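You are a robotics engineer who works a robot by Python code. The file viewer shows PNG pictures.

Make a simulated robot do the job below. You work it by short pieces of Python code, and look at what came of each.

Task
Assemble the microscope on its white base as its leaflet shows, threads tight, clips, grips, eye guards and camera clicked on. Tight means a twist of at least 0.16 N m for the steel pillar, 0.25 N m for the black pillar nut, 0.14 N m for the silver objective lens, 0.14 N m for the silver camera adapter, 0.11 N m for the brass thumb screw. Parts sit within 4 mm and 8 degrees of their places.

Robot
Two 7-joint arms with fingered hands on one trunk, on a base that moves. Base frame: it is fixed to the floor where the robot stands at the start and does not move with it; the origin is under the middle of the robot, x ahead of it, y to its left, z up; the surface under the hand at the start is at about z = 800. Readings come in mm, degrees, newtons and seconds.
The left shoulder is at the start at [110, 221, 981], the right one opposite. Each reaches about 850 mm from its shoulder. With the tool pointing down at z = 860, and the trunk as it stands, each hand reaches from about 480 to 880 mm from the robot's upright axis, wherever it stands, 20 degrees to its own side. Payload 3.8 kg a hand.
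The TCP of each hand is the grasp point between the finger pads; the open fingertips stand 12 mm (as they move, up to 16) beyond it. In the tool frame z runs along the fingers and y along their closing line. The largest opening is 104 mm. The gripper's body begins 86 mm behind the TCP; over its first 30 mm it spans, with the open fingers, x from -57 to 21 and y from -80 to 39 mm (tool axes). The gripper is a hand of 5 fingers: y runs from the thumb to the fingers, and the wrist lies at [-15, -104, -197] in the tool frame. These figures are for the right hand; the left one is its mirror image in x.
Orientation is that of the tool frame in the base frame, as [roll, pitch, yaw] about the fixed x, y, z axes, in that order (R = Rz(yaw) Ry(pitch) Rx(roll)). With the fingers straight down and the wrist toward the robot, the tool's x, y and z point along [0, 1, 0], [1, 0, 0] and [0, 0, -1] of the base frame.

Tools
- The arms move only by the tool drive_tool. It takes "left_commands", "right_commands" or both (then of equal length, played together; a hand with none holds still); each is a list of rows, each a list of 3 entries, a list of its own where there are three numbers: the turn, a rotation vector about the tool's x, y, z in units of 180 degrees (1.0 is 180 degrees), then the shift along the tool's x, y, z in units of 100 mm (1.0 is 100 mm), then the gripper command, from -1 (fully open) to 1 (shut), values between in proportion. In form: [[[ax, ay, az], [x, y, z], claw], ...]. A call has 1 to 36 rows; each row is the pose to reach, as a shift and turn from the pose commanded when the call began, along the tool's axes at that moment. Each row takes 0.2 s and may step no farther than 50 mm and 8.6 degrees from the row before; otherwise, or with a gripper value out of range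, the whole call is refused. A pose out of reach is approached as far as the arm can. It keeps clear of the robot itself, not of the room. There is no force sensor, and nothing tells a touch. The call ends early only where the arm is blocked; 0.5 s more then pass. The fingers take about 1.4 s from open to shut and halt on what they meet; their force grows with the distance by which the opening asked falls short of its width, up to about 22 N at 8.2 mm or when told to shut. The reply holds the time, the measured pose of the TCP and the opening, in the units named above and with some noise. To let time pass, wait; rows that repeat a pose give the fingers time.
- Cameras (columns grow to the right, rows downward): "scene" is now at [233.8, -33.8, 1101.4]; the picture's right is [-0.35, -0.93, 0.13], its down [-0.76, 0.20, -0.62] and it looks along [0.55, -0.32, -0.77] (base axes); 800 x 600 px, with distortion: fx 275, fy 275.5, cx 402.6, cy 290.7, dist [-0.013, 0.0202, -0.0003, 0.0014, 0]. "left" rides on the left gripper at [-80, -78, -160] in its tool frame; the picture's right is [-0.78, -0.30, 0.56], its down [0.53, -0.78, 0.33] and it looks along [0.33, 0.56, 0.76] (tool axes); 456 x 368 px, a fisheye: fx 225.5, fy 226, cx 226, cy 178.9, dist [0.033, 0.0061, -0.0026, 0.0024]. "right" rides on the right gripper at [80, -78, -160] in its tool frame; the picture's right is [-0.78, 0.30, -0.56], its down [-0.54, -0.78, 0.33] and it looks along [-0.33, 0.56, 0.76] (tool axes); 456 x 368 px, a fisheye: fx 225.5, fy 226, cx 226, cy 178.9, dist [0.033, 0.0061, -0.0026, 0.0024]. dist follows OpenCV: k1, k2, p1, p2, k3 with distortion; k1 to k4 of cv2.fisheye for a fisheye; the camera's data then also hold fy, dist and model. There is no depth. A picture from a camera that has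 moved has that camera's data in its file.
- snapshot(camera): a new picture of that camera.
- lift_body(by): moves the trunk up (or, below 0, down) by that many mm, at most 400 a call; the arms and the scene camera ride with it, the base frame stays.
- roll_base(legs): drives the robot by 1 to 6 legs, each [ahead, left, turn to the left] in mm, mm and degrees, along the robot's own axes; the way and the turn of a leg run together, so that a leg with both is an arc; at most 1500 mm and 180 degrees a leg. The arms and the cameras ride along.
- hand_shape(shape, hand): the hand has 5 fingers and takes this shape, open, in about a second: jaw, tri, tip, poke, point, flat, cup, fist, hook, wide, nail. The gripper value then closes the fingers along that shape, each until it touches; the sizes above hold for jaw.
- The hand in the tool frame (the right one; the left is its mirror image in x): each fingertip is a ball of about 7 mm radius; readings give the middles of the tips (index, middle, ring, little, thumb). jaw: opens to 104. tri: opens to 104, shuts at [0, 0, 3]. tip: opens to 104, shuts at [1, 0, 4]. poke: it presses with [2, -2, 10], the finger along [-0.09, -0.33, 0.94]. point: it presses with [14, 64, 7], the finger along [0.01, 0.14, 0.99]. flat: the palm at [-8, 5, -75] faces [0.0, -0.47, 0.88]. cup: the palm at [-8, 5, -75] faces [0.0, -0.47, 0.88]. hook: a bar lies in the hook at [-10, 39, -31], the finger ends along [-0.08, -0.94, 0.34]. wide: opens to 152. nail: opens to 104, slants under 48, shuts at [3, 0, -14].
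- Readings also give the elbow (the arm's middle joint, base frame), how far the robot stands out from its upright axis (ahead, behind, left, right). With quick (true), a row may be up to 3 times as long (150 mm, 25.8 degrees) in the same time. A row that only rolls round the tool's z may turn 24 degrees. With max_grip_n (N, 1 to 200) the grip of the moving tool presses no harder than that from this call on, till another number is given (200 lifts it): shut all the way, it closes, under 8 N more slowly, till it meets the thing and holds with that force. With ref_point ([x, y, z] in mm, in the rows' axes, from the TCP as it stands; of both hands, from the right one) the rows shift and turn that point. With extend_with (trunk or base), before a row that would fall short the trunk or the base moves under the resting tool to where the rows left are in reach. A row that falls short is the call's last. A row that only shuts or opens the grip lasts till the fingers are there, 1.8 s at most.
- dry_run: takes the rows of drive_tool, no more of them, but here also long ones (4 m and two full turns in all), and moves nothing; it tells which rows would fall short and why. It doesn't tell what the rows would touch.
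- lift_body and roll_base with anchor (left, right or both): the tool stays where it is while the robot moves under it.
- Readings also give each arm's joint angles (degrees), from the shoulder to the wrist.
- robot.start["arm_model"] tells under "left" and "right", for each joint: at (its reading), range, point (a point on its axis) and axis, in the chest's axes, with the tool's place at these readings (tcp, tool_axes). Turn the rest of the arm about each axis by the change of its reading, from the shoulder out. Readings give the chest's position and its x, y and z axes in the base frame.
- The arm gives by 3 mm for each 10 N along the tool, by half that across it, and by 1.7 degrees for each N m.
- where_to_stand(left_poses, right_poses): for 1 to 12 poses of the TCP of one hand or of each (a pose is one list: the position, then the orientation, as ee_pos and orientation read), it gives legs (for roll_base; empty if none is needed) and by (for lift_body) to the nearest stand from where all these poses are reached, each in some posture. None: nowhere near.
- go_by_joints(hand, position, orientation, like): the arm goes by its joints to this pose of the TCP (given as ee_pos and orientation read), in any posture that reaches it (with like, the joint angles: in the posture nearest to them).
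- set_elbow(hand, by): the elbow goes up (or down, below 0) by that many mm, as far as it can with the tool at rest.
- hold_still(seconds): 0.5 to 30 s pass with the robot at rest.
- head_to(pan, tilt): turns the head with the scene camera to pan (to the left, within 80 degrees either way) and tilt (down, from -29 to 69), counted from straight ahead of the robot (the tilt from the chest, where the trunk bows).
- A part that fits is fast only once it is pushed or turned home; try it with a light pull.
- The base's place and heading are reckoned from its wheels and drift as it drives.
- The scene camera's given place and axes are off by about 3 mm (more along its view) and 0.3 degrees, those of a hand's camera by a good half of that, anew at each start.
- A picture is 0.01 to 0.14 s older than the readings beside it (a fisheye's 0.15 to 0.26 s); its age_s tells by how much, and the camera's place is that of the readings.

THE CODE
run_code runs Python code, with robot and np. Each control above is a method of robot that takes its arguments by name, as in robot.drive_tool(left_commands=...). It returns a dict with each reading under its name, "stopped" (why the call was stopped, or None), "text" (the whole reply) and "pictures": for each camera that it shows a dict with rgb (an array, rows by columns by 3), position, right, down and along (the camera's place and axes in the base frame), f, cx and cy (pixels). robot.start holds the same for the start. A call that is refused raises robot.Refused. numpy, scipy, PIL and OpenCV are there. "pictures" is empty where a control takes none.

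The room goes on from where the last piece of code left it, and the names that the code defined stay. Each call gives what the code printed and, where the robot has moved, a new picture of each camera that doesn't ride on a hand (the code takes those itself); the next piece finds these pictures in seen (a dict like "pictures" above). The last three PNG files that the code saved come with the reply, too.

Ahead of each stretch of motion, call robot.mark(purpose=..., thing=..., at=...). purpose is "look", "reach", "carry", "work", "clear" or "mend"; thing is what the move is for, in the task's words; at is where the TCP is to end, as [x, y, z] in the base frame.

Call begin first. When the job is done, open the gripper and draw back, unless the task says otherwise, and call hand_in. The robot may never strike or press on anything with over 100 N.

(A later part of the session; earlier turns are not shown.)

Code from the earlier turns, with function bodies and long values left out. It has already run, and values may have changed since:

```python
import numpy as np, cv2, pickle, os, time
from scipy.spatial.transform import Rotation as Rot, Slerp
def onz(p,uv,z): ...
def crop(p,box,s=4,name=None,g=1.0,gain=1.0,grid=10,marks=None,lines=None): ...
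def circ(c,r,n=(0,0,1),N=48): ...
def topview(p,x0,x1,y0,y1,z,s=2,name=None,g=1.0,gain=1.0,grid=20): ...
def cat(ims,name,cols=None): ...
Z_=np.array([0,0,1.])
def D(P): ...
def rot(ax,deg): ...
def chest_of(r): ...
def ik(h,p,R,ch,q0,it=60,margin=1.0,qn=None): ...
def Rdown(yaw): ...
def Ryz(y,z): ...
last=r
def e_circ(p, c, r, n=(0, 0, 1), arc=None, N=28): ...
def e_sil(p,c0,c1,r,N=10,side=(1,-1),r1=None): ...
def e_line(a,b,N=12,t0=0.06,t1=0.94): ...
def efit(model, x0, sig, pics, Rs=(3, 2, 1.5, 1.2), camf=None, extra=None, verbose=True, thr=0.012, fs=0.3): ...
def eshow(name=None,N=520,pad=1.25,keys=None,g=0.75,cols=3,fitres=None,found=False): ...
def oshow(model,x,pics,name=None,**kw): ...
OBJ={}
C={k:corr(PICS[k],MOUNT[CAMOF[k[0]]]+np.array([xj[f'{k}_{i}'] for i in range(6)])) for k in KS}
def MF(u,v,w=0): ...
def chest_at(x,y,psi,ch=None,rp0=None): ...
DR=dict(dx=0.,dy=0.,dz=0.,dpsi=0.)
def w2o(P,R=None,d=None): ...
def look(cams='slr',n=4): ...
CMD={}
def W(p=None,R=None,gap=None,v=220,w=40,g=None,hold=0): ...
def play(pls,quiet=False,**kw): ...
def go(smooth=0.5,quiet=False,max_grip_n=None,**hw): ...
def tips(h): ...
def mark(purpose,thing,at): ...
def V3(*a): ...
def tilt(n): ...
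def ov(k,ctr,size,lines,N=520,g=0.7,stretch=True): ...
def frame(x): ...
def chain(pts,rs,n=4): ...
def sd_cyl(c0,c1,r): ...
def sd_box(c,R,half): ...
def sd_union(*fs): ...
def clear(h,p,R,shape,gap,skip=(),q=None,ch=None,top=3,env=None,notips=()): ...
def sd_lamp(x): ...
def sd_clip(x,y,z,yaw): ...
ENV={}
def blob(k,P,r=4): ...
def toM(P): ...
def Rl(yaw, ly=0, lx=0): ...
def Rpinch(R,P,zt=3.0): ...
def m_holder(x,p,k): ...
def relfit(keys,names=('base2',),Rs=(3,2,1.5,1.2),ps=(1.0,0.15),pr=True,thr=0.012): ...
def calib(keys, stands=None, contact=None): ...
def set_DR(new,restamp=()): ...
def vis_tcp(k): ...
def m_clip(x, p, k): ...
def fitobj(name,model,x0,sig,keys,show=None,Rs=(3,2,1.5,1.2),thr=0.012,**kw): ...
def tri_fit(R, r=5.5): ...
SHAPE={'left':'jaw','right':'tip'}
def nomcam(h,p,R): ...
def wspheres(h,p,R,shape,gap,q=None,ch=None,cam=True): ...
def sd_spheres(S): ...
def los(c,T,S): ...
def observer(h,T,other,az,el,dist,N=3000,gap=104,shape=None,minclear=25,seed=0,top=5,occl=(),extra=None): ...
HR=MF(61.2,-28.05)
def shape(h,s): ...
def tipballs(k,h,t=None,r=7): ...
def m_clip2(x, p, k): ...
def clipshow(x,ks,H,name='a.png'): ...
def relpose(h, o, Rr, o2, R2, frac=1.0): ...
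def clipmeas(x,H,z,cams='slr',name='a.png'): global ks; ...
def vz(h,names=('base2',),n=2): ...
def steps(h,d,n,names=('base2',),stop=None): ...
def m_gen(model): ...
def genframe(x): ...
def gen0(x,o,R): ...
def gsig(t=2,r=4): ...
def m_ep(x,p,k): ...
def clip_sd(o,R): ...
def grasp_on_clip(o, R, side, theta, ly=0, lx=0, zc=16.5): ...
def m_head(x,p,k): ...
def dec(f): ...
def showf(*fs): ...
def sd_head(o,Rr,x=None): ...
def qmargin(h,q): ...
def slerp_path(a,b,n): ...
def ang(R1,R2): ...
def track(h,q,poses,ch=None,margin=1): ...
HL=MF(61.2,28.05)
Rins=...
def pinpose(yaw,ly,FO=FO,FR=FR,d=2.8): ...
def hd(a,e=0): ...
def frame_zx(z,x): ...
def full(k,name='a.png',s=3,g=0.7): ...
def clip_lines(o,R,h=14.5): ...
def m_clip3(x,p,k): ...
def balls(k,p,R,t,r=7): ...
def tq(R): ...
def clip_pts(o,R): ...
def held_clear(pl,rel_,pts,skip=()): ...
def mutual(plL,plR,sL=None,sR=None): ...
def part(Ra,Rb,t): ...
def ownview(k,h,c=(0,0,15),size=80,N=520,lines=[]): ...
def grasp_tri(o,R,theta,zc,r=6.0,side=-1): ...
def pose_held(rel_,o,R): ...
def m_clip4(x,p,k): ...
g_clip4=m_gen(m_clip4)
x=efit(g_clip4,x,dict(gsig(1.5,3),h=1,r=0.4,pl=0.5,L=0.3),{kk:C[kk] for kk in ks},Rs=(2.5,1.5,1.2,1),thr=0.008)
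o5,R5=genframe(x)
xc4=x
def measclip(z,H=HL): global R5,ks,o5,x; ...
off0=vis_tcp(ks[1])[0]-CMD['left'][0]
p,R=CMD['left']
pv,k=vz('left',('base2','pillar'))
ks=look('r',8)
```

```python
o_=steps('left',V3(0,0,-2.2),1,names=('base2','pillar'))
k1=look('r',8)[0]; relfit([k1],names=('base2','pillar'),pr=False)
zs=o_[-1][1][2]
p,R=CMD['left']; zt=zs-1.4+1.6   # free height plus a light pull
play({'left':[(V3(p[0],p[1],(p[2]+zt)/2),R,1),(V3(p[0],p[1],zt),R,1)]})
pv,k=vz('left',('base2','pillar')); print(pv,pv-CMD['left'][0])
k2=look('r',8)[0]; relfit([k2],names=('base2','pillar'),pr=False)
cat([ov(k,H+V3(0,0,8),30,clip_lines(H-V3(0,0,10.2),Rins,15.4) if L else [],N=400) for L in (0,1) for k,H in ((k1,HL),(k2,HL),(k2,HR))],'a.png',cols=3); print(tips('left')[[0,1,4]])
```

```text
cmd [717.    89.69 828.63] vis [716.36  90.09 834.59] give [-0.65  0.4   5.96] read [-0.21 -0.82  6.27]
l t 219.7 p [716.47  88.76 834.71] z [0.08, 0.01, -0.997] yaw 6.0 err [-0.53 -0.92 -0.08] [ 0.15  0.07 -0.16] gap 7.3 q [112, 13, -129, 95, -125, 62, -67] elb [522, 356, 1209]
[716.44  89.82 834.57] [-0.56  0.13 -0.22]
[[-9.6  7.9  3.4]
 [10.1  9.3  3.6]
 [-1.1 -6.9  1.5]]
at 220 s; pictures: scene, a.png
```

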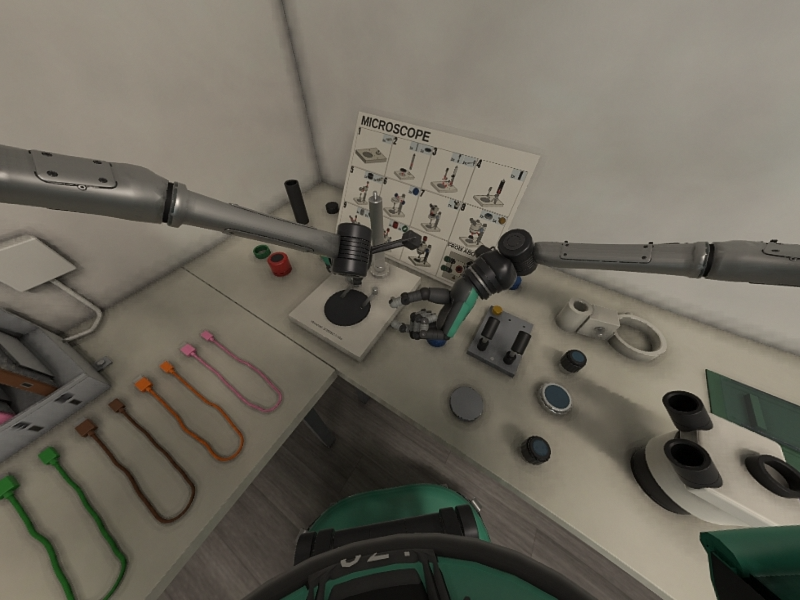

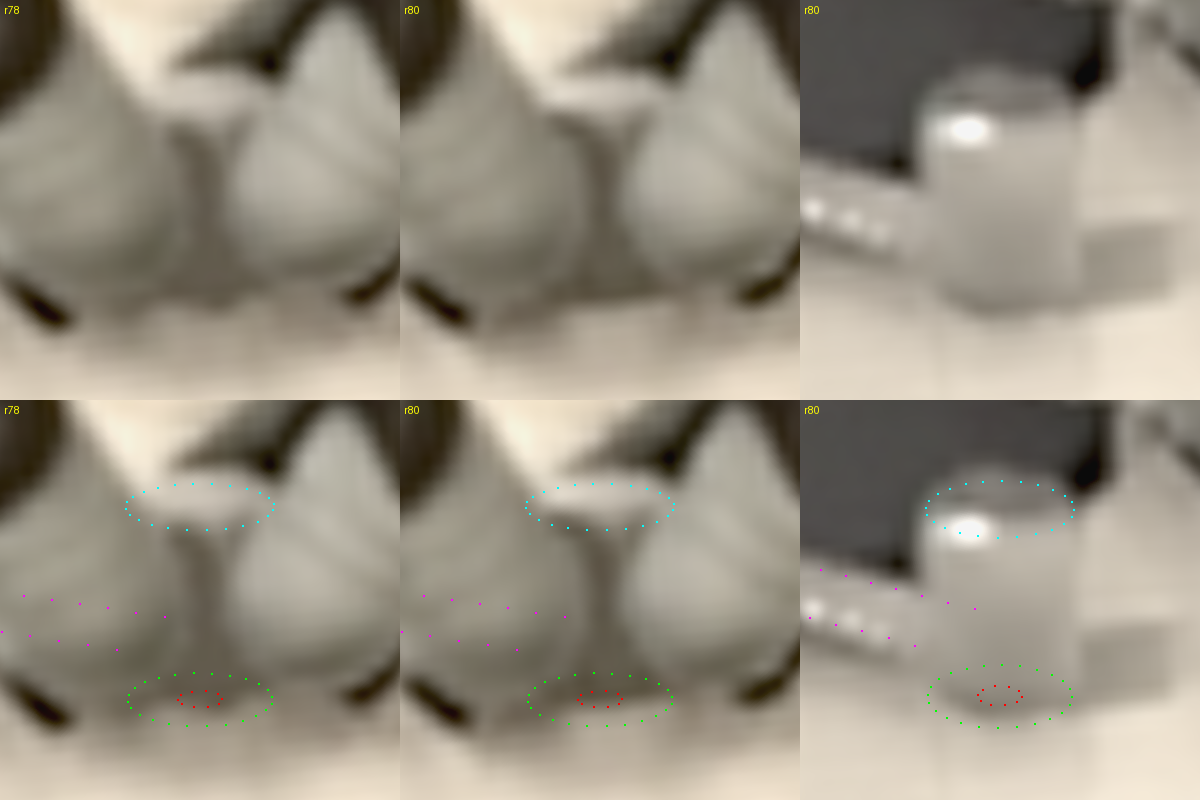

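```python
ENV['clipL']=sd_clip(HL[0],HL[1],821.8,133.4)
print(ENV['clipL'](np.array([HL+V3(0,0,20),HL+V3(-30,32,10)])), ENV['clipR'](np.array([HR+V3(0,0,20)])))
LL,LR=MF(68.15,68.1),MF(68.15,-68.1); print(LL,LR)
XL=dict(OBJ['lamp1'][1]); print(OBJ['lamp2'][1])
def lampframe(x): return frame(x)
def lamp_grasp(o,Rr,sgn,lean,x=XL,shift=0):
    a,b,n=Rr.T; el=np.radians(38); d=a*np.cos(el)-n*np.sin(el)
    hc=o+n*x['hz']+a*x['ha']+d*shift
    z=-(n*np.cos(np.radians(lean))+a*np.sin(np.radians(lean))); R=Ryz(sgn*b,z)
    return hc-R@V3(0,0,3.0),R
def Rz_(y): return rot(Z_,y)
for h in ('right','left'):
  q0=np.array(last[h+'_joint angles'])
  for sgn in (-1,1):
    for lean in (38,20):
      for nm in ('lamp1','lamp2'):
        p,R=lamp_grasp(*frame(OBJ[nm][1]),sgn,lean)
        q,e=track(h,q0,slerp_path(CMD[h],(p,R),8))
        s=f"{h} {sgn} {lean} {nm} ang {ang(R,CMD[h][1]):.0f} e {e:.0f} {q.round()} {clear(h,p,R,'tri',40,q=q,skip=(nm,),top=1)}"
        if nm=='lamp1':
          for tn,H,yw in (('L',LL,178.4),('R',LR,88.4)):
            p2,R2=lamp_grasp(H,Rz_(yw),sgn,lean); q2,e2=track(h,q,slerp_path((p,R),(p2,R2),6))
            s+=f"\n      ->{tn} e {e2:.0f} {q2.round()} {clear(h,p2,R2,'tri',36,q=q2,skip=(nm,),top=2)}"
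        print(s)
```

```text
[5.97 6.47] [4.27]
[753.69 112.93 821.77] [654.75  19.32 821.77]
{'x': np.float64(464.17196018125065), 'y': np.float64(-153.8853726968405), 'z': np.float64(812.2303981961895), 'yaw': np.float64(132.70167451369295), 'el': np.float64(33.58394422439321), 'hz': np.float64(78.50011625611499), 'ha': np.float64(8.418117251688713), 'hl': np.float64(33.51636972398711), 'hr': np.float64(9.707925714972648), 'fr': np.float64(8.678650927779161), 'fh': 24, 'sr': np.float64(3.9629815631382472), 'tx': 0, 'ty': 0}
right -1 38 lamp1 ang 160 e 58 [ -7. -22.  -8. 143. 163.  86. 107.] [(6.0, 'lamp2', 'tipT')]
      ->L e 51 [ 23. -22. -28.  97. 163.  69. 108.] [(31.2, 'pillar', 'thumb'), (60.3, 'clipL', 'tipT')]
      ->R e 26 [ 23. -22. -31. 101. 127.  93. 171.] [(18.8, 'pillar', 'middle'), (51.3, 'clipR', 'tipI')]
right -1 38 lamp2 ang 159 e 95 [-42.  40.   0. 143. 163.  30. 171.] [(0.8, 'lamp1', 'middle')]
right -1 20 lamp1 ang 170 e 142 [ 104.  130. -146.  143.  163.   -5.  171.] [(-20.8, 'head', 'arm')]
      ->L e 192 [ 22. -22. -23. 103. 163.  77. 106.] [(5.1, 'pillar', 'wrist'), (60.4, 'clipL', 'tipT')]
      ->R e 325 [ 116.  116. -146.  143.  163.    6.  171.] [(16.5, 'pillar', 'middle'), (25.0, 'head', 'arm')]
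right -1 20 lamp2 ang 169 e 124 [ 101.  137. -146.  143.  163.   -9.  171.] [(-3.7, 'head', 'arm')]
right 1 38 lamp1 ang 111 e 101 [ 138.   12. -146.  103.  121.  -88.  171.] [(1.1, 'lamp2', 'middle')]
      ->L e 85 [ 126.  -22. -146.   70.  105.  -66.  171.] [(25.3, 'pillar', 'middle'), (52.5, 'clipL', 'tipM')]
      ->R e 148 [  90.  -22. -146.    3.  123. -114.  171.] [(30.4, 'pillar', 'arm'), (58.9, 'clipR', 'tipT')]
right 1 38 lamp2 ang 111 e 109 [ 141.   33. -146.  117.  108.  -90.  171.] [(5.7, 'lamp1', 'tipT')]
right 1 20 lamp1 ang 99 e 66 [ 136.   17. -146.  104.  125.  -87.  171.] [(2.5, 'lamp2', 'middle')]
      ->L e 50 [ 124.  -22. -146.   62.  116.  -71.  156.] [(20.4, 'pillar', 'middle'), (54.4, 'clipL', 'tipM')]
      ->R e 117 [  91.  -22. -146.    3.  133. -114.  171.] [(22.5, 'pillar', 'wrist'), (59.0, 'clipR', 'tipT')]
right 1 20 lamp2 ang 99 e 73 [ 138.   33. -146.  114.  114.  -89.  171.] [(5.5, 'lamp1', 'tipT')]
left -1 38 lamp1 ang 51 e 0 [ 100.  -20. -110.   97. -129.  102.    3.] [(6.0, 'lamp2', 'tipT')]
      ->L e 0 [ 100.    6. -111.   80. -122.  104.    4.] [(30.7, 'pillar', 'thumb'), (60.3, 'clipL', 'tipT')]
      ->R e 0 [ 118.   29. -130.  115. -153.   36.  -32.] [(25.4, 'pillar', 'middle'), (51.0, 'clipR', 'tipM')]
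left -1 38 lamp2 ang 51 e 8 [  78.  -22. -101.   92. -152.  114.  -11.] [(0.7, 'lamp1', 'middle')]
left -1 20 lamp1 ang 40 e 0 [  99.  -22. -104.   86. -117.  104.  -16.] [(5.7, 'lamp2', 'tipT')]
      ->L e 0 [  99.    4. -106.   67. -112.  106.  -16.] [(22.8, 'pillar', 'wrist'), (60.4, 'clipL', 'tipT')]
      ->R e 0 [ 110.   26. -115.  110. -130.   55.  -64.] [(20.7, 'pillar', 'middle'), (52.8, 'clipR', 'tipM')]
left -1 20 lamp2 ang 41 e 20 [  80.  -22.  -94.   87. -139.  114.  -23.] [(2.1, 'lamp1', 'middle')]
left 1 38 lamp1 ang 145 e 1 [ 122.    2. -128.  106. -134.   -2. -171.] [(1.2, 'lamp2', 'middle')]
      ->L e 0 [ 122.   33. -136.  103. -132.   11. -167.] [(18.5, 'pillar', 'middle'), (52.8, 'clipL', 'tipI')]
      ->R e 23 [ 111.    2. -146.   52. -163.  -84. -171.] [(31.6, 'pillar', 'thumb'), (58.9, 'clipR', 'tipT')]
left 1 38 lamp2 ang 144 e 2 [ 120.   -4. -123.  105. -143.    5. -159.] [(5.7, 'lamp1', 'tipT')]
left 1 20 lamp1 ang 144 e 0 [ 130.  -10. -134.   93. -163.  -24. -120.] [(-0.9, 'lamp2', 'middle')]
      ->L e 15 [ 126.   25. -146.   92. -163.  -13. -117.] [(16.0, 'pillar', 'middle'), (54.8, 'clipL', 'tipI')]
      ->R e 47 [ 112.   -1. -146.   51. -163.  -84. -161.] [(4.9, 'pillar', 'wrist'), (59.0, 'clipR', 'tipT')]
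left 1 20 lamp2 ang 143 e 0 [ 131.  -16. -131.   92. -163.  -20. -114.] [(5.5, 'lamp1', 'tipT')]
at 220 s; pictures: none, as the robot has not moved
```

```python
def via_search(h,goal,mids,N=150,shape=None,gap=30,skip=(),seed=0,minclear=20,sig=0.6,start=None,q0=None,top=4,other=None):
    rng=np.random.default_rng(seed); start=start or CMD[h]; q0=np.array(last[h+'_joint angles']) if q0 is None else q0; out=[]; ch=chest_of(last)
    env=dict(ENV) 
    if other is not None: env['other']=sd_spheres(other)
    cands=[]
    for i in range(N):
        Rm_=Rot.from_rotvec(rng.normal(size=3)*sig*(i>0)).as_matrix()@part(start[1],goal[1],0.5)
        pm=np.array(mids[i%len(mids)],float)
        cands.append((ang(Rm_,start[1])+ang(Rm_,goal[1]),pm,Rm_))
    cands.sort(key=lambda t:t[0])
    for c,pm,Rm_ in cands:
        ps=slerp_path(start,(pm,Rm_),6)+slerp_path((pm,Rm_),goal,6); q=q0; ok=True; w=(1e9,); mq=1e9
        for p,R in ps:
            q,e=ik(h,*w2o(p,R),ch,q,it=40,margin=2)
            if e>1: ok=False;break
            cl=clear(h,p,R,shape or SHAPE[h],gap,q=q,skip=skip,top=1,env=env)[0]
            if cl[0]<w[0]: w=cl
            if w[0]<minclear: ok=False;break
        if ok:
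            out.append((pm,Rm_)); print(len(out)-1,round(c),pm,'z',Rm_[:,2].round(2),'y',Rm_[:,1].round(2),q.round(),w)
            if len(out)>=top: break
    return out
for lean in (25,):
    pG,RG=lamp_grasp(*frame(OBJ['lamp1'][1]),-1,lean)
    preG=pG-RG[:,2]*55
    vs=via_search('right',(preG,RG),[(520,-20,960),(500,-40,990),(540,-30,1000)],N=400,sig=0.8)
    q,e=ik('right',*w2o(pG,RG),chest_of(last),np.array([107,104,-121,121,96,-46,-38.]),it=150); print(q.round(),e,clear('right',pG,RG,'tri',32,q=q,skip=('lamp1',)))
    for tn,H,yw in (('L',LL,178.4),('R',LR,88.4)):
        p2,R2=lamp_grasp(H,Rz_(yw),-1,lean); q2,e2=track('right',q,slerp_path((pG,RG),(p2,R2),8))
        print(f"->{tn} e {e2:.0f} {q2.round()} {clear('right',p2,R2,'tri',32,q=q2,top=2)}")
```

```text
[ 109.   83. -119.  143.   48.  -49.   16.] 28.904185976622983 [(9.0, 'lamp2', 'tipT'), (67.7, 'holder', 'tipI'), (74.9, 'blue1', 'tipI')]
->L e 7 [ 101.   22. -106.   80.  109.  -33.  -56.] [(13.1, 'pillar', 'wrist'), (60.3, 'clipL', 'tipT')]
->R e 19 [ 101.   20. -104.  104.   48.  -91.   73.] [(17.6, 'pillar', 'middle'), (52.6, 'clipR', 'tipI')]
at 220 s; pictures: none, as the robot has not moved
```

```python
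print(DR); showf(chest_at,D)
AC=V3(478,-375,825)
cat([ov(k,AC,230,[],N=520) for k in ('r57','r58','r59','s65','s0','s1')],'a.png',cols=3)
```

```text
{'dx': -0.10985401263530635, 'dy': -0.7930599638464064, 'dz': -1.689124466972461, 'dpsi': 0.0774298417644424}
chest_at (x, y, psi, ch=None, rp0=None) :: if_true(ch)>48; ch; @48; ch=chest_of(last); if_not_none(rp0)>110; >112; @110; @112; Q=rot(Z_,(psi-rp0[2])); return (((Q@(ch[0]-np.r_[(rp0[:2],0)]))+np.array([x,y,0])),(Q@ch[1])) 

D (P) :: P=np.asarray(P,float); return np.stack([(P@A_),(P@B_),(P@Z_)],-1)
at 220 s; pictures: a.png
```

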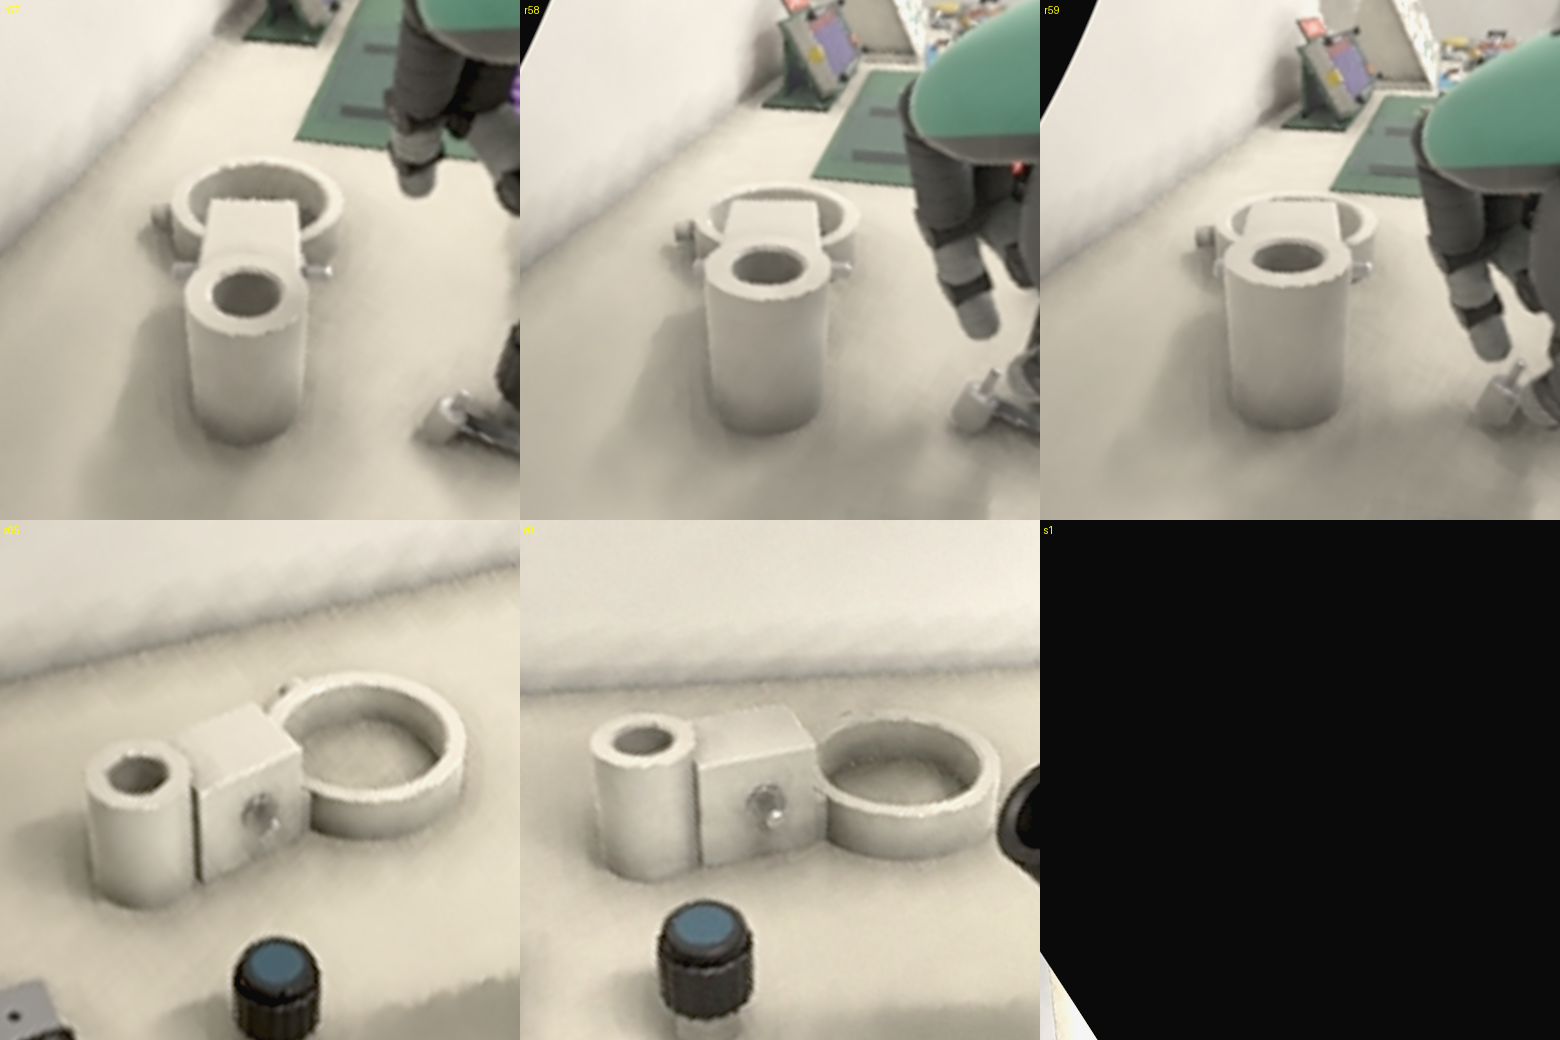

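```python
def m_arm(x,p,k):
    o,Rr=frame(x); a,b,n=Rr.T; F=lambda u,v,w=0:o+Rr@V3(u,v,w)
    on=lambda s,d=1:x.get(s+k,x.get(s+k[0],x.get(s,d)))
    c=Rr.T@(p['position']-o); E=[]
    def vis(e,f):
        P,T=e; L=(P-o)@Rr; m=f(L); return (P,T) if m.all() else (P[m],T[m])
    H=x['H']
    if on('btop') :
        t=np.radians(np.linspace(75,285,16))[:,None]; E.append((F(0,0,H)+x['ro']*(np.cos(t)*a+np.sin(t)*b),-np.sin(t)*a+np.cos(t)*b))
    if on('bore'): E.append(e_circ(p,F(0,0,H),x['ri'],n,N=16))
    if on('bsil'): E.append(e_sil(p,F(0,0,4),F(0,0,H-4),x['ro'],N=8,side=on('bside',(1,-1))))
    if on('bbot',0): E.append(e_circ(p,F(0,0,0),x['ro'],n,arc=on('bbarc',(-50,50)),N=16))
    if on('rtop'):
        for r in (x['Ro'],x['Ri']):
            t=np.radians(np.linspace(*on('rarc',(-130,130)),22))[:,None]; E.append((F(x['D'],0,x['Hr'])+r*(np.cos(t)*a+np.sin(t)*b),-np.sin(t)*a+np.cos(t)*b))
    if on('rbot',0): E.append(e_circ(p,F(x['D'],0,0),x['Ro'],n,arc=on('rbarc',(-45,45)),N=20))
    if on('blk'):
        bw,hb=x['bw'],x['hb']
        for s in on('blkside',(1,-1)): E.append(e_line(F(x['u1']+3,s*bw,hb),F(x['u2'],s*bw,hb),8))
        if on('blkend'): E.append(e_line(F(x['u2'],-bw,hb),F(x['u2'],bw,hb),8))
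    for s in on('shaft',()):
        E.append(e_sil(p,F(x['su'],s*(x['sl']-8),x['sz']),F(x['su'],s*(x['sl']-1.5),x['sz']),x['sr'],N=4))
        E.append(e_circ(p,F(x['su'],s*x['sl'],x['sz']),x['sr']*0.8,b,arc=(-30,30),N=4))
    return E
ax_=dict(x=512.3,y=-325.2,z=799.5,yaw=-124.5,H=59,ro=22,ri=12.8,D=120.3,Ro=46,Ri=38.3,Hr=21,u1=20,u2=70,bw=18,hb=57,su=45,sz=31,sl=32,sr=3,tx=0,ty=0,
  bsides=(1,),rbots=1,rarcr=(-60,60),shaftr=(-1,),shaftr57=(1,-1),bbot=1,rtopr59=0)
kk=('r57','r58','r59','s65','s0')
oshow(m_arm,ax_,{k:C[k] for k in kk},'a.png',N=520)
```

```text
at 220 s; pictures: a.png
```

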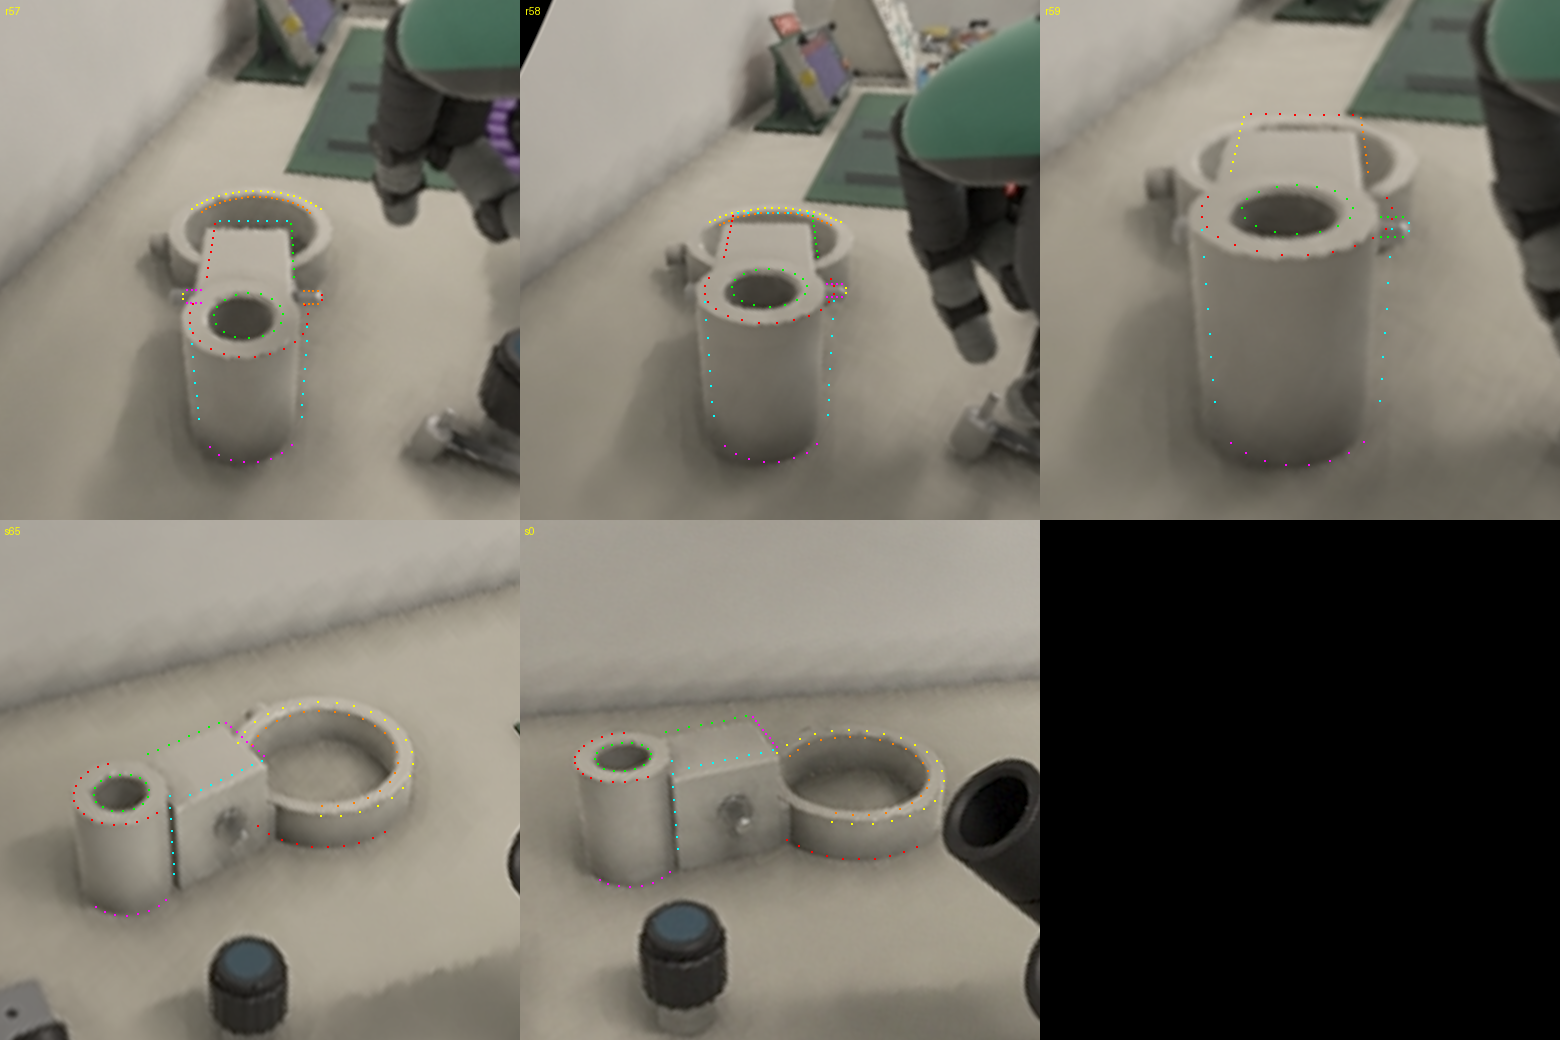

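```python
ax0=dict(ax_,x=513.5,y=-326.6,hb=53.5,ro=21.3,Ro=46.5,Ri=38.5,bsils=0,sl=33)
sgA=dict(x=2,y=2,z=0.7,yaw=1.5,H=2,ro=1,ri=0.7,D=2,Ro=1.5,Ri=1.5,Hr=2,u2=3,bw=1.5,hb=2,su=3,sz=2,sl=2,sr=0.5)
ax_=efit(m_arm,ax0,sgA,{k:C[k] for k in kk},Rs=(3,2,1.5,1.2))
OBJ['arm']=(m_arm,ax_,sgA,kk)
eshow('a.png',N=520)
```

```text
x=514.32±0.08 y=-328.06±0.12 z=797.18±0.15 yaw=-124.89±0.06 H=60.22±0.13 ro=22.29±0.05 ri=13.87±0.07 D=119.90±0.19 Ro=47.03±0.13 Ri=38.09±0.13 Hr=24.33±0.17 u2=70.47±0.24 bw=20.05±0.06 hb=53.47±0.19 su=47.71±0.78 sz=32.62±0.54 sl=32.68±0.20 sr=1.49±0.09
   {'r57': (129, 144, 0.2), 'r58': (120, 134, 0.21), 'r59': (77, 90, 0.17), 's65': (112, 118, 0.25), 's0': (110, 118, 0.22)}
at 220 s; pictures: a.png
```

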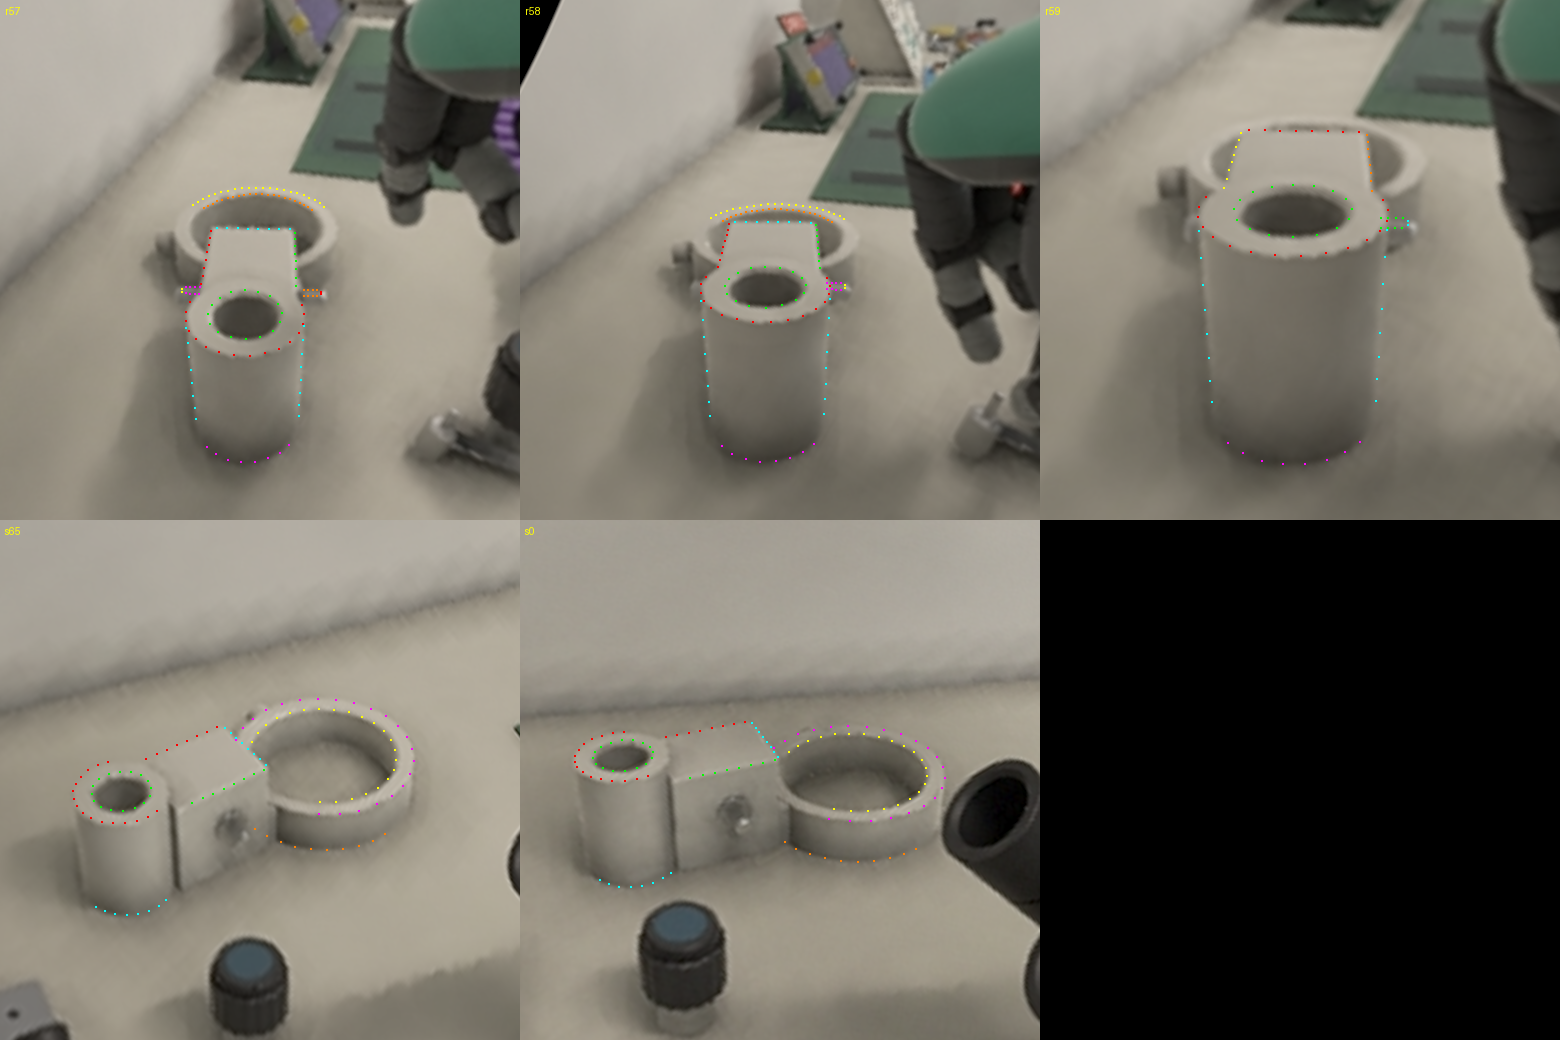

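```python
def sd_arm(o,Rr):
    F=lambda u,v,w=0:o+Rr@V3(u,v,w)
    c=F(120.3,0,12); n=Rr[:,2]
    def ring(P):
        d=P-c; h=d@n; r=np.linalg.norm(d-h[:,None]*n,axis=1); q=np.stack([np.abs(r-42.5)-4.5,np.abs(h)-12],1)
        return np.linalg.norm(np.maximum(q,0),axis=1)+np.minimum(q.max(1),0)
    return sd_union(sd_cyl(F(0,0,0),F(0,0,60),22.3),sd_box(F(45,0,27),Rr,V3(26,20,27)),sd_cyl(F(46,-35,31),F(46,35,31),3),ring,sd_cyl(F(120,45,12),F(120,55,12),7))
ENV['arm']=sd_arm(*frame(ax_))
SEEDS={'right':[np.array(q,float) for q in ([99,56,-120,110,72,-110,146],[107,104,-121,121,96,-46,-38],[60,40,-60,100,0,-60,60],[30,20,-20,100,-60,-80,0],[90,30,-100,90,130,-80,90],[100,30,-110,100,-100,70,-30])]}
SEEDS['left']=[np.array(q,float) for q in ([28,-15,-16,89,-37,-85,34],[114,13,-127,92,-114,63,-71],[43,55,-53,101,78,-6,-55],[84,55,-103,104,-24,37,-93],[71,24,-67,66,94,-68,-57],[100,50,-110,100,80,-70,60])]
def bestik(h,p,R,ch,margin=6):
    b=(1e9,None)
    for s in SEEDS[h]:
        q,e=ik(h,*w2o(p,R),ch,s,it=70,margin=margin)
        if e<b[0]: b=(e,q)
        if e<0.3: break
    return b
def side_R(h,phi,tilt_):
    z=hd(phi,-tilt_); y=hd(phi+(90 if h=='left' else -90)); return Ryz(y,z)
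SLV=V3(1018.8,197.9,800); NUT=V3(1049.8,107.5,800); PAX3=V3(740.4,28.5,0)
ao,aR=frame(ax_); aR2=Rz_(133.4); ao2=PAX3+V3(0,0,950)
poses=[('right',nm,*lamp_grasp(*frame(OBJ[nm][1]),-1,25)) for nm in ('lamp1','lamp2')]
poses+=[('right',tn,*lamp_grasp(H,Rz_(yw),-1,25)) for tn,H,yw in (('LL',LL,178.4),('LR',LR,88.4))]
poses+=[('left','slv',SLV+V3(0,0,100),side_R('left',-25,35)),('left','slvhi',PAX3+V3(0,0,1135),side_R('left',-70,35)),('left','slvlo',PAX3+V3(0,0,932),side_R('left',-70,35))]
poses+=[('left','nut',NUT+V3(0,0,14),Rl(-20,0,0)),('left','nutlean',NUT+V3(0,0,14),Rl(-20,0,15))]
for s in (1,-1):
    poses+=[('right',f'arm{s}',ao+aR@V3(50,0,46),Ryz(s*aR[:,1],-Z_)),('right',f'armhi{s}',ao2+aR2@V3(50,0,46+85),Ryz(s*aR2[:,1],-Z_)),('right',f'armlo{s}',ao2+aR2@V3(50,0,46),Ryz(s*aR2[:,1],-Z_))]
for st_ in ((259,162,-45),(245,175,-35),(230,150,-35),(255,165,-30)):
  for dz in (0,80):
    c_=chest_at(*st_); c_=(c_[0]+V3(0,0,dz),c_[1])
    print(st_,dz,D(V3(st_[0],st_[1],0))[:2].round(),[(nm,int(bestik(h,p,R,c_)[0])) for h,nm,p,R in poses])
```

```text
(259, 162, -45) 0 [ 60. 299.] [('lamp1', 6), ('lamp2', 16), ('LL', 0), ('LR', 0), ('slv', 0), ('slvhi', 47), ('slvlo', 53), ('nut', 0), ('nutlean', 0), ('arm1', 0), ('armhi1', 87), ('armlo1', 85), ('arm-1', 0), ('armhi-1', 0), ('armlo-1', 0)]
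(259, 162, -45) 80 [ 60. 299.] [('lamp1', 0), ('lamp2', 0), ('LL', 0), ('LR', 0), ('slv', 0), ('slvhi', 67), ('slvlo', 1), ('nut', 0), ('nutlean', 0), ('arm1', 0), ('armhi1', 85), ('armlo1', 85), ('arm-1', 0), ('armhi-1', 0), ('armlo-1', 0)]
(245, 175, -35) 0 [ 41. 298.] [('lamp1', 21), ('lamp2', 29), ('LL', 0), ('LR', 0), ('slv', 0), ('slvhi', 13), ('slvlo', 2), ('nut', 0), ('nutlean', 0), ('arm1', 0), ('armhi1', 55), ('armlo1', 51), ('arm-1', 0), ('armhi-1', 0), ('armlo-1', 0)]
(245, 175, -35) 80 [ 41. 298.] [('lamp1', 0), ('lamp2', 6), ('LL', 0), ('LR', 0), ('slv', 0), ('slvhi', 26), ('slvlo', 0), ('nut', 0), ('nutlean', 0), ('arm1', 0), ('armhi1', 51), ('armlo1', 50), ('arm-1', 0), ('armhi-1', 0), ('armlo-1', 0)]
(230, 150, -35) 0 [ 49. 270.] [('lamp1', 17), ('lamp2', 31), ('LL', 0), ('LR', 0), ('slv', 0), ('slvhi', 16), ('slvlo', 7), ('nut', 0), ('nutlean', 0), ('arm1', 0), ('armhi1', 70), ('armlo1', 67), ('arm-1', 0), ('armhi-1', 0), ('armlo-1', 0)]
(230, 150, -35) 80 [ 49. 270.] [('lamp1', 0), ('lamp2', 6), ('LL', 0), ('LR', 0), ('slv', 0), ('slvhi', 31), ('slvlo', 0), ('nut', 2), ('nutlean', 0), ('arm1', 0), ('armhi1', 67), ('armlo1', 67), ('arm-1', 0), ('armhi-1', 0), ('armlo-1', 0)]
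(255, 165, -30) 0 [ 55. 299.] [('lamp1', 42), ('lamp2', 50), ('LL', 0), ('LR', 0), ('slv', 0), ('slvhi', 9), ('slvlo', 0), ('nut', 0), ('nutlean', 0), ('arm1', 0), ('armhi1', 40), ('armlo1', 34), ('arm-1', 0), ('armhi-1', 0), ('armlo-1', 0)]
(255, 165, -30) 80 [ 55. 299.] [('lamp1', 19), ('lamp2', 27), ('LL', 0), ('LR', 0), ('slv', 0), ('slvhi', 22), ('slvlo', 0), ('nut', 0), ('nutlean', 0), ('arm1', 0), ('armhi1', 34), ('armlo1', 33), ('arm-1', 0), ('armhi-1', 0), ('armlo-1', 0)]
at 220 s; pictures: none, as the robot has not moved
```

```python
envL=dict(ENV); 
envL['lamp1']=sd_lamp(dict(XL,x=LL[0],y=LL[1],z=821.8,yaw=178.4)); envL['lamp2']=sd_lamp(dict(XL,x=LR[0],y=LR[1],z=821.8,yaw=88.4))
for st_,dz in (((259,162,-45),90),((250,160,-42),90)):
    c_=chest_at(*st_); c_=(c_[0]+V3(0,0,dz),c_[1]); print(st_,c_[0])
    for phi in (-40,-20,0):
      for tl_ in (30,45):
        R=side_R('left',phi,tl_); s=f'{phi} {tl_}'
        for nm,p in (('pick',SLV+V3(0,0,102)),('hi',PAX3+V3(0,0,1137)),('lo',PAX3+V3(0,0,934))):
            e,q=bestik('left',p,R,c_); s+=f" | {nm} {e:.0f} {clear('left',p,R,'tri',44,q=q,ch=c_,env=envL,skip=('sleeve',),notips=('pillar',),top=1)[0]}"
        print(s)
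    for h in ('left','right'):
        print(h,'nut yaw ok',[y for y in range(-180,180,15) if bestik(h,PAX3+V3(0,0,1022),Rdown(y),c_,3)[0]<1])
    print('nut pick',[y for y in range(-90,90,15) if bestik('left',NUT+V3(0,0,14),Rdown(y),c_,3)[0]<1])
    print([(nm,int(bestik(h,p,R,c_)[0])) for h,nm,p,R in poses[:4]])
```

```text
(259, 162, -45) [ 260.26  154.89 1251.3 ]
-40 30 | pick 0 (61.3, 'wall', 'middle') | hi 26 (97.5, 'pillar', 'little') | lo 0 (13.5, 'pillar', 'index')
-40 45 | pick 0 (60.8, 'wall', 'middle') | hi 9 (111.4, 'pillar', 'middle') | lo 0 (12.8, 'pillar', 'index')
-20 30 | pick 0 (52.2, 'lamp1', 'arm') | hi 0 (97.5, 'pillar', 'little') | lo 0 (13.5, 'pillar', 'index')
-20 45 | pick 0 (70.6, 'lamp1', 'arm') | hi 0 (111.4, 'pillar', 'middle') | lo 0 (12.8, 'pillar', 'index')
0 30 | pick 0 (27.5, 'lamp1', 'arm') | hi 0 (97.5, 'pillar', 'little') | lo 0 (12.2, 'lamp2', 'little')
0 45 | pick 0 (53.4, 'lamp1', 'arm') | hi 0 (111.4, 'pillar', 'middle') | lo 0 (12.8, 'pillar', 'index')
left nut yaw ok [-180, -165, -150, -135, -120, -105, -90, -75, -60, -45, -30, -15, 0, 15, 30, 45, 60, 75, 90, 105, 120, 135, 150, 165]
right nut yaw ok [-45, -30, -15, 0, 15, 30, 45, 60, 75]
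nut pick [-60, -45, -30, -15, 0, 15, 30, 45]
[('lamp1', 0), ('lamp2', 0), ('LL', 0), ('LR', 0)]
(250, 160, -42) [ 251.63  152.97 1251.3 ]
-40 30 | pick 0 (61.3, 'wall', 'middle') | hi 18 (97.5, 'pillar', 'little') | lo 0 (13.5, 'pillar', 'index')
-40 45 | pick 0 (60.8, 'wall', 'middle') | hi 1 (111.4, 'pillar', 'middle') | lo 0 (12.8, 'pillar', 'index')
-20 30 | pick 0 (52.7, 'lamp1', 'arm') | hi 0 (97.5, 'pillar', 'little') | lo 0 (13.5, 'pillar', 'index')
-20 45 | pick 0 (72.4, 'lamp1', 'arm') | hi 0 (111.4, 'pillar', 'middle') | lo 0 (12.8, 'pillar', 'index')
0 30 | pick 0 (29.6, 'lamp1', 'arm') | hi 0 (97.5, 'pillar', 'little') | lo 0 (12.2, 'lamp2', 'little')
0 45 | pick 0 (55.1, 'pillar', 'arm') | hi 0 (111.4, 'pillar', 'middle') | lo 0 (12.8, 'pillar', 'index')
left nut yaw ok [-180, -165, -150, -135, -120, -105, -90, -75, -60, -45, -30, -15, 0, 15, 30, 45, 60, 75, 90, 105, 120, 135, 150, 165]
right nut yaw ok [-45, -30, -15, 0, 15, 30, 45, 60, 75]
nut pick [-45, -30, -15, 0, 15, 30]
[('lamp1', 0), ('lamp2', 0), ('LL', 0), ('LR', 0)]
at 220 s; pictures: none, as the robot has not moved
```

```python
showf(topview)
crop(C['s65'],(250,340,560,600),s=4,name='a.png',g=0.6,grid=20)
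for uv in ((330,445),(365,403)):
    print(uv,D(onz(C['s65'],np.array(uv,float),0)).round())
for z in (250,350):
  print(z,[ (rot(Z_,7.8)@(onz(C['s65'],np.array(uv,float),z)-V3(158.7,141.1,0))).round()[:2].tolist() for uv in ((305,535),(330,507),(380,490),(435,484),(470,500),(490,535))])
full('r65','b.png',3)
```

```text
topview (p, x0, x1, y0, y1, z, s=2, name=None, g=1.0, gain=1.0, grid=20) :: a=planeview(p,[x1,y1,z],[]+(0, -1, 0),[]+(-1, 0, 0),(y1-y0),(x1-x0),s,g,gain); im=Image.fromarray(a); d=ImageDraw.Draw(im); if_false(grid)>778; @238; y=next(range((int(((y0//grid)+1))*grid),int(y1),grid)); X=((y1-y)*s); d.line([(X,0),(X,6)],fill=(255, 255, 0)); d.text(((X-8),8),str(y),fill=(255, 255, 0)); @440; x=next(range((int(((x0//grid)+1))*grid),int(x1),grid)); Y=((x1-x)*s); d.point([(X,Y),((X+1),Y),(X,(Y+1)),((X-1),Y),(X,(Y-1))],fill=(255, 0, 255)); >440; @552; range((int(((x0//grid)+1))*grid),int(x1),grid); >238; @560; range((int(((y0//grid)+1))*grid),int(y1),grid); @642; x=next(range((int(((x0//grid)+1))*grid),int(x1),grid)); Y=((x1-x)*s); d.line([(0,Y),(6,Y)],fill=(255, 255, 0)); d.text((8,(Y-5)),str(x),fill=(255, 255, 0)); >642; @774; range((int(((x0//grid)+1))*grid),int(x1),grid); @778; if_false(name)>826; im.save(name); @826; return im 

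(330, 445) [195. 652.   0.]
(365, 403) [408. 628.   0.]
250 [[153.0, 238.0], [204.0, 171.0], [225.0, 22.0], [217.0, -147.0], [165.0, -243.0], [84.0, -276.0]]
350 [[152.0, 213.0], [198.0, 153.0], [216.0, 19.0], [210.0, -135.0], [163.0, -221.0], [89.0, -251.0]]
at 220 s; pictures: a.png, b.png
```

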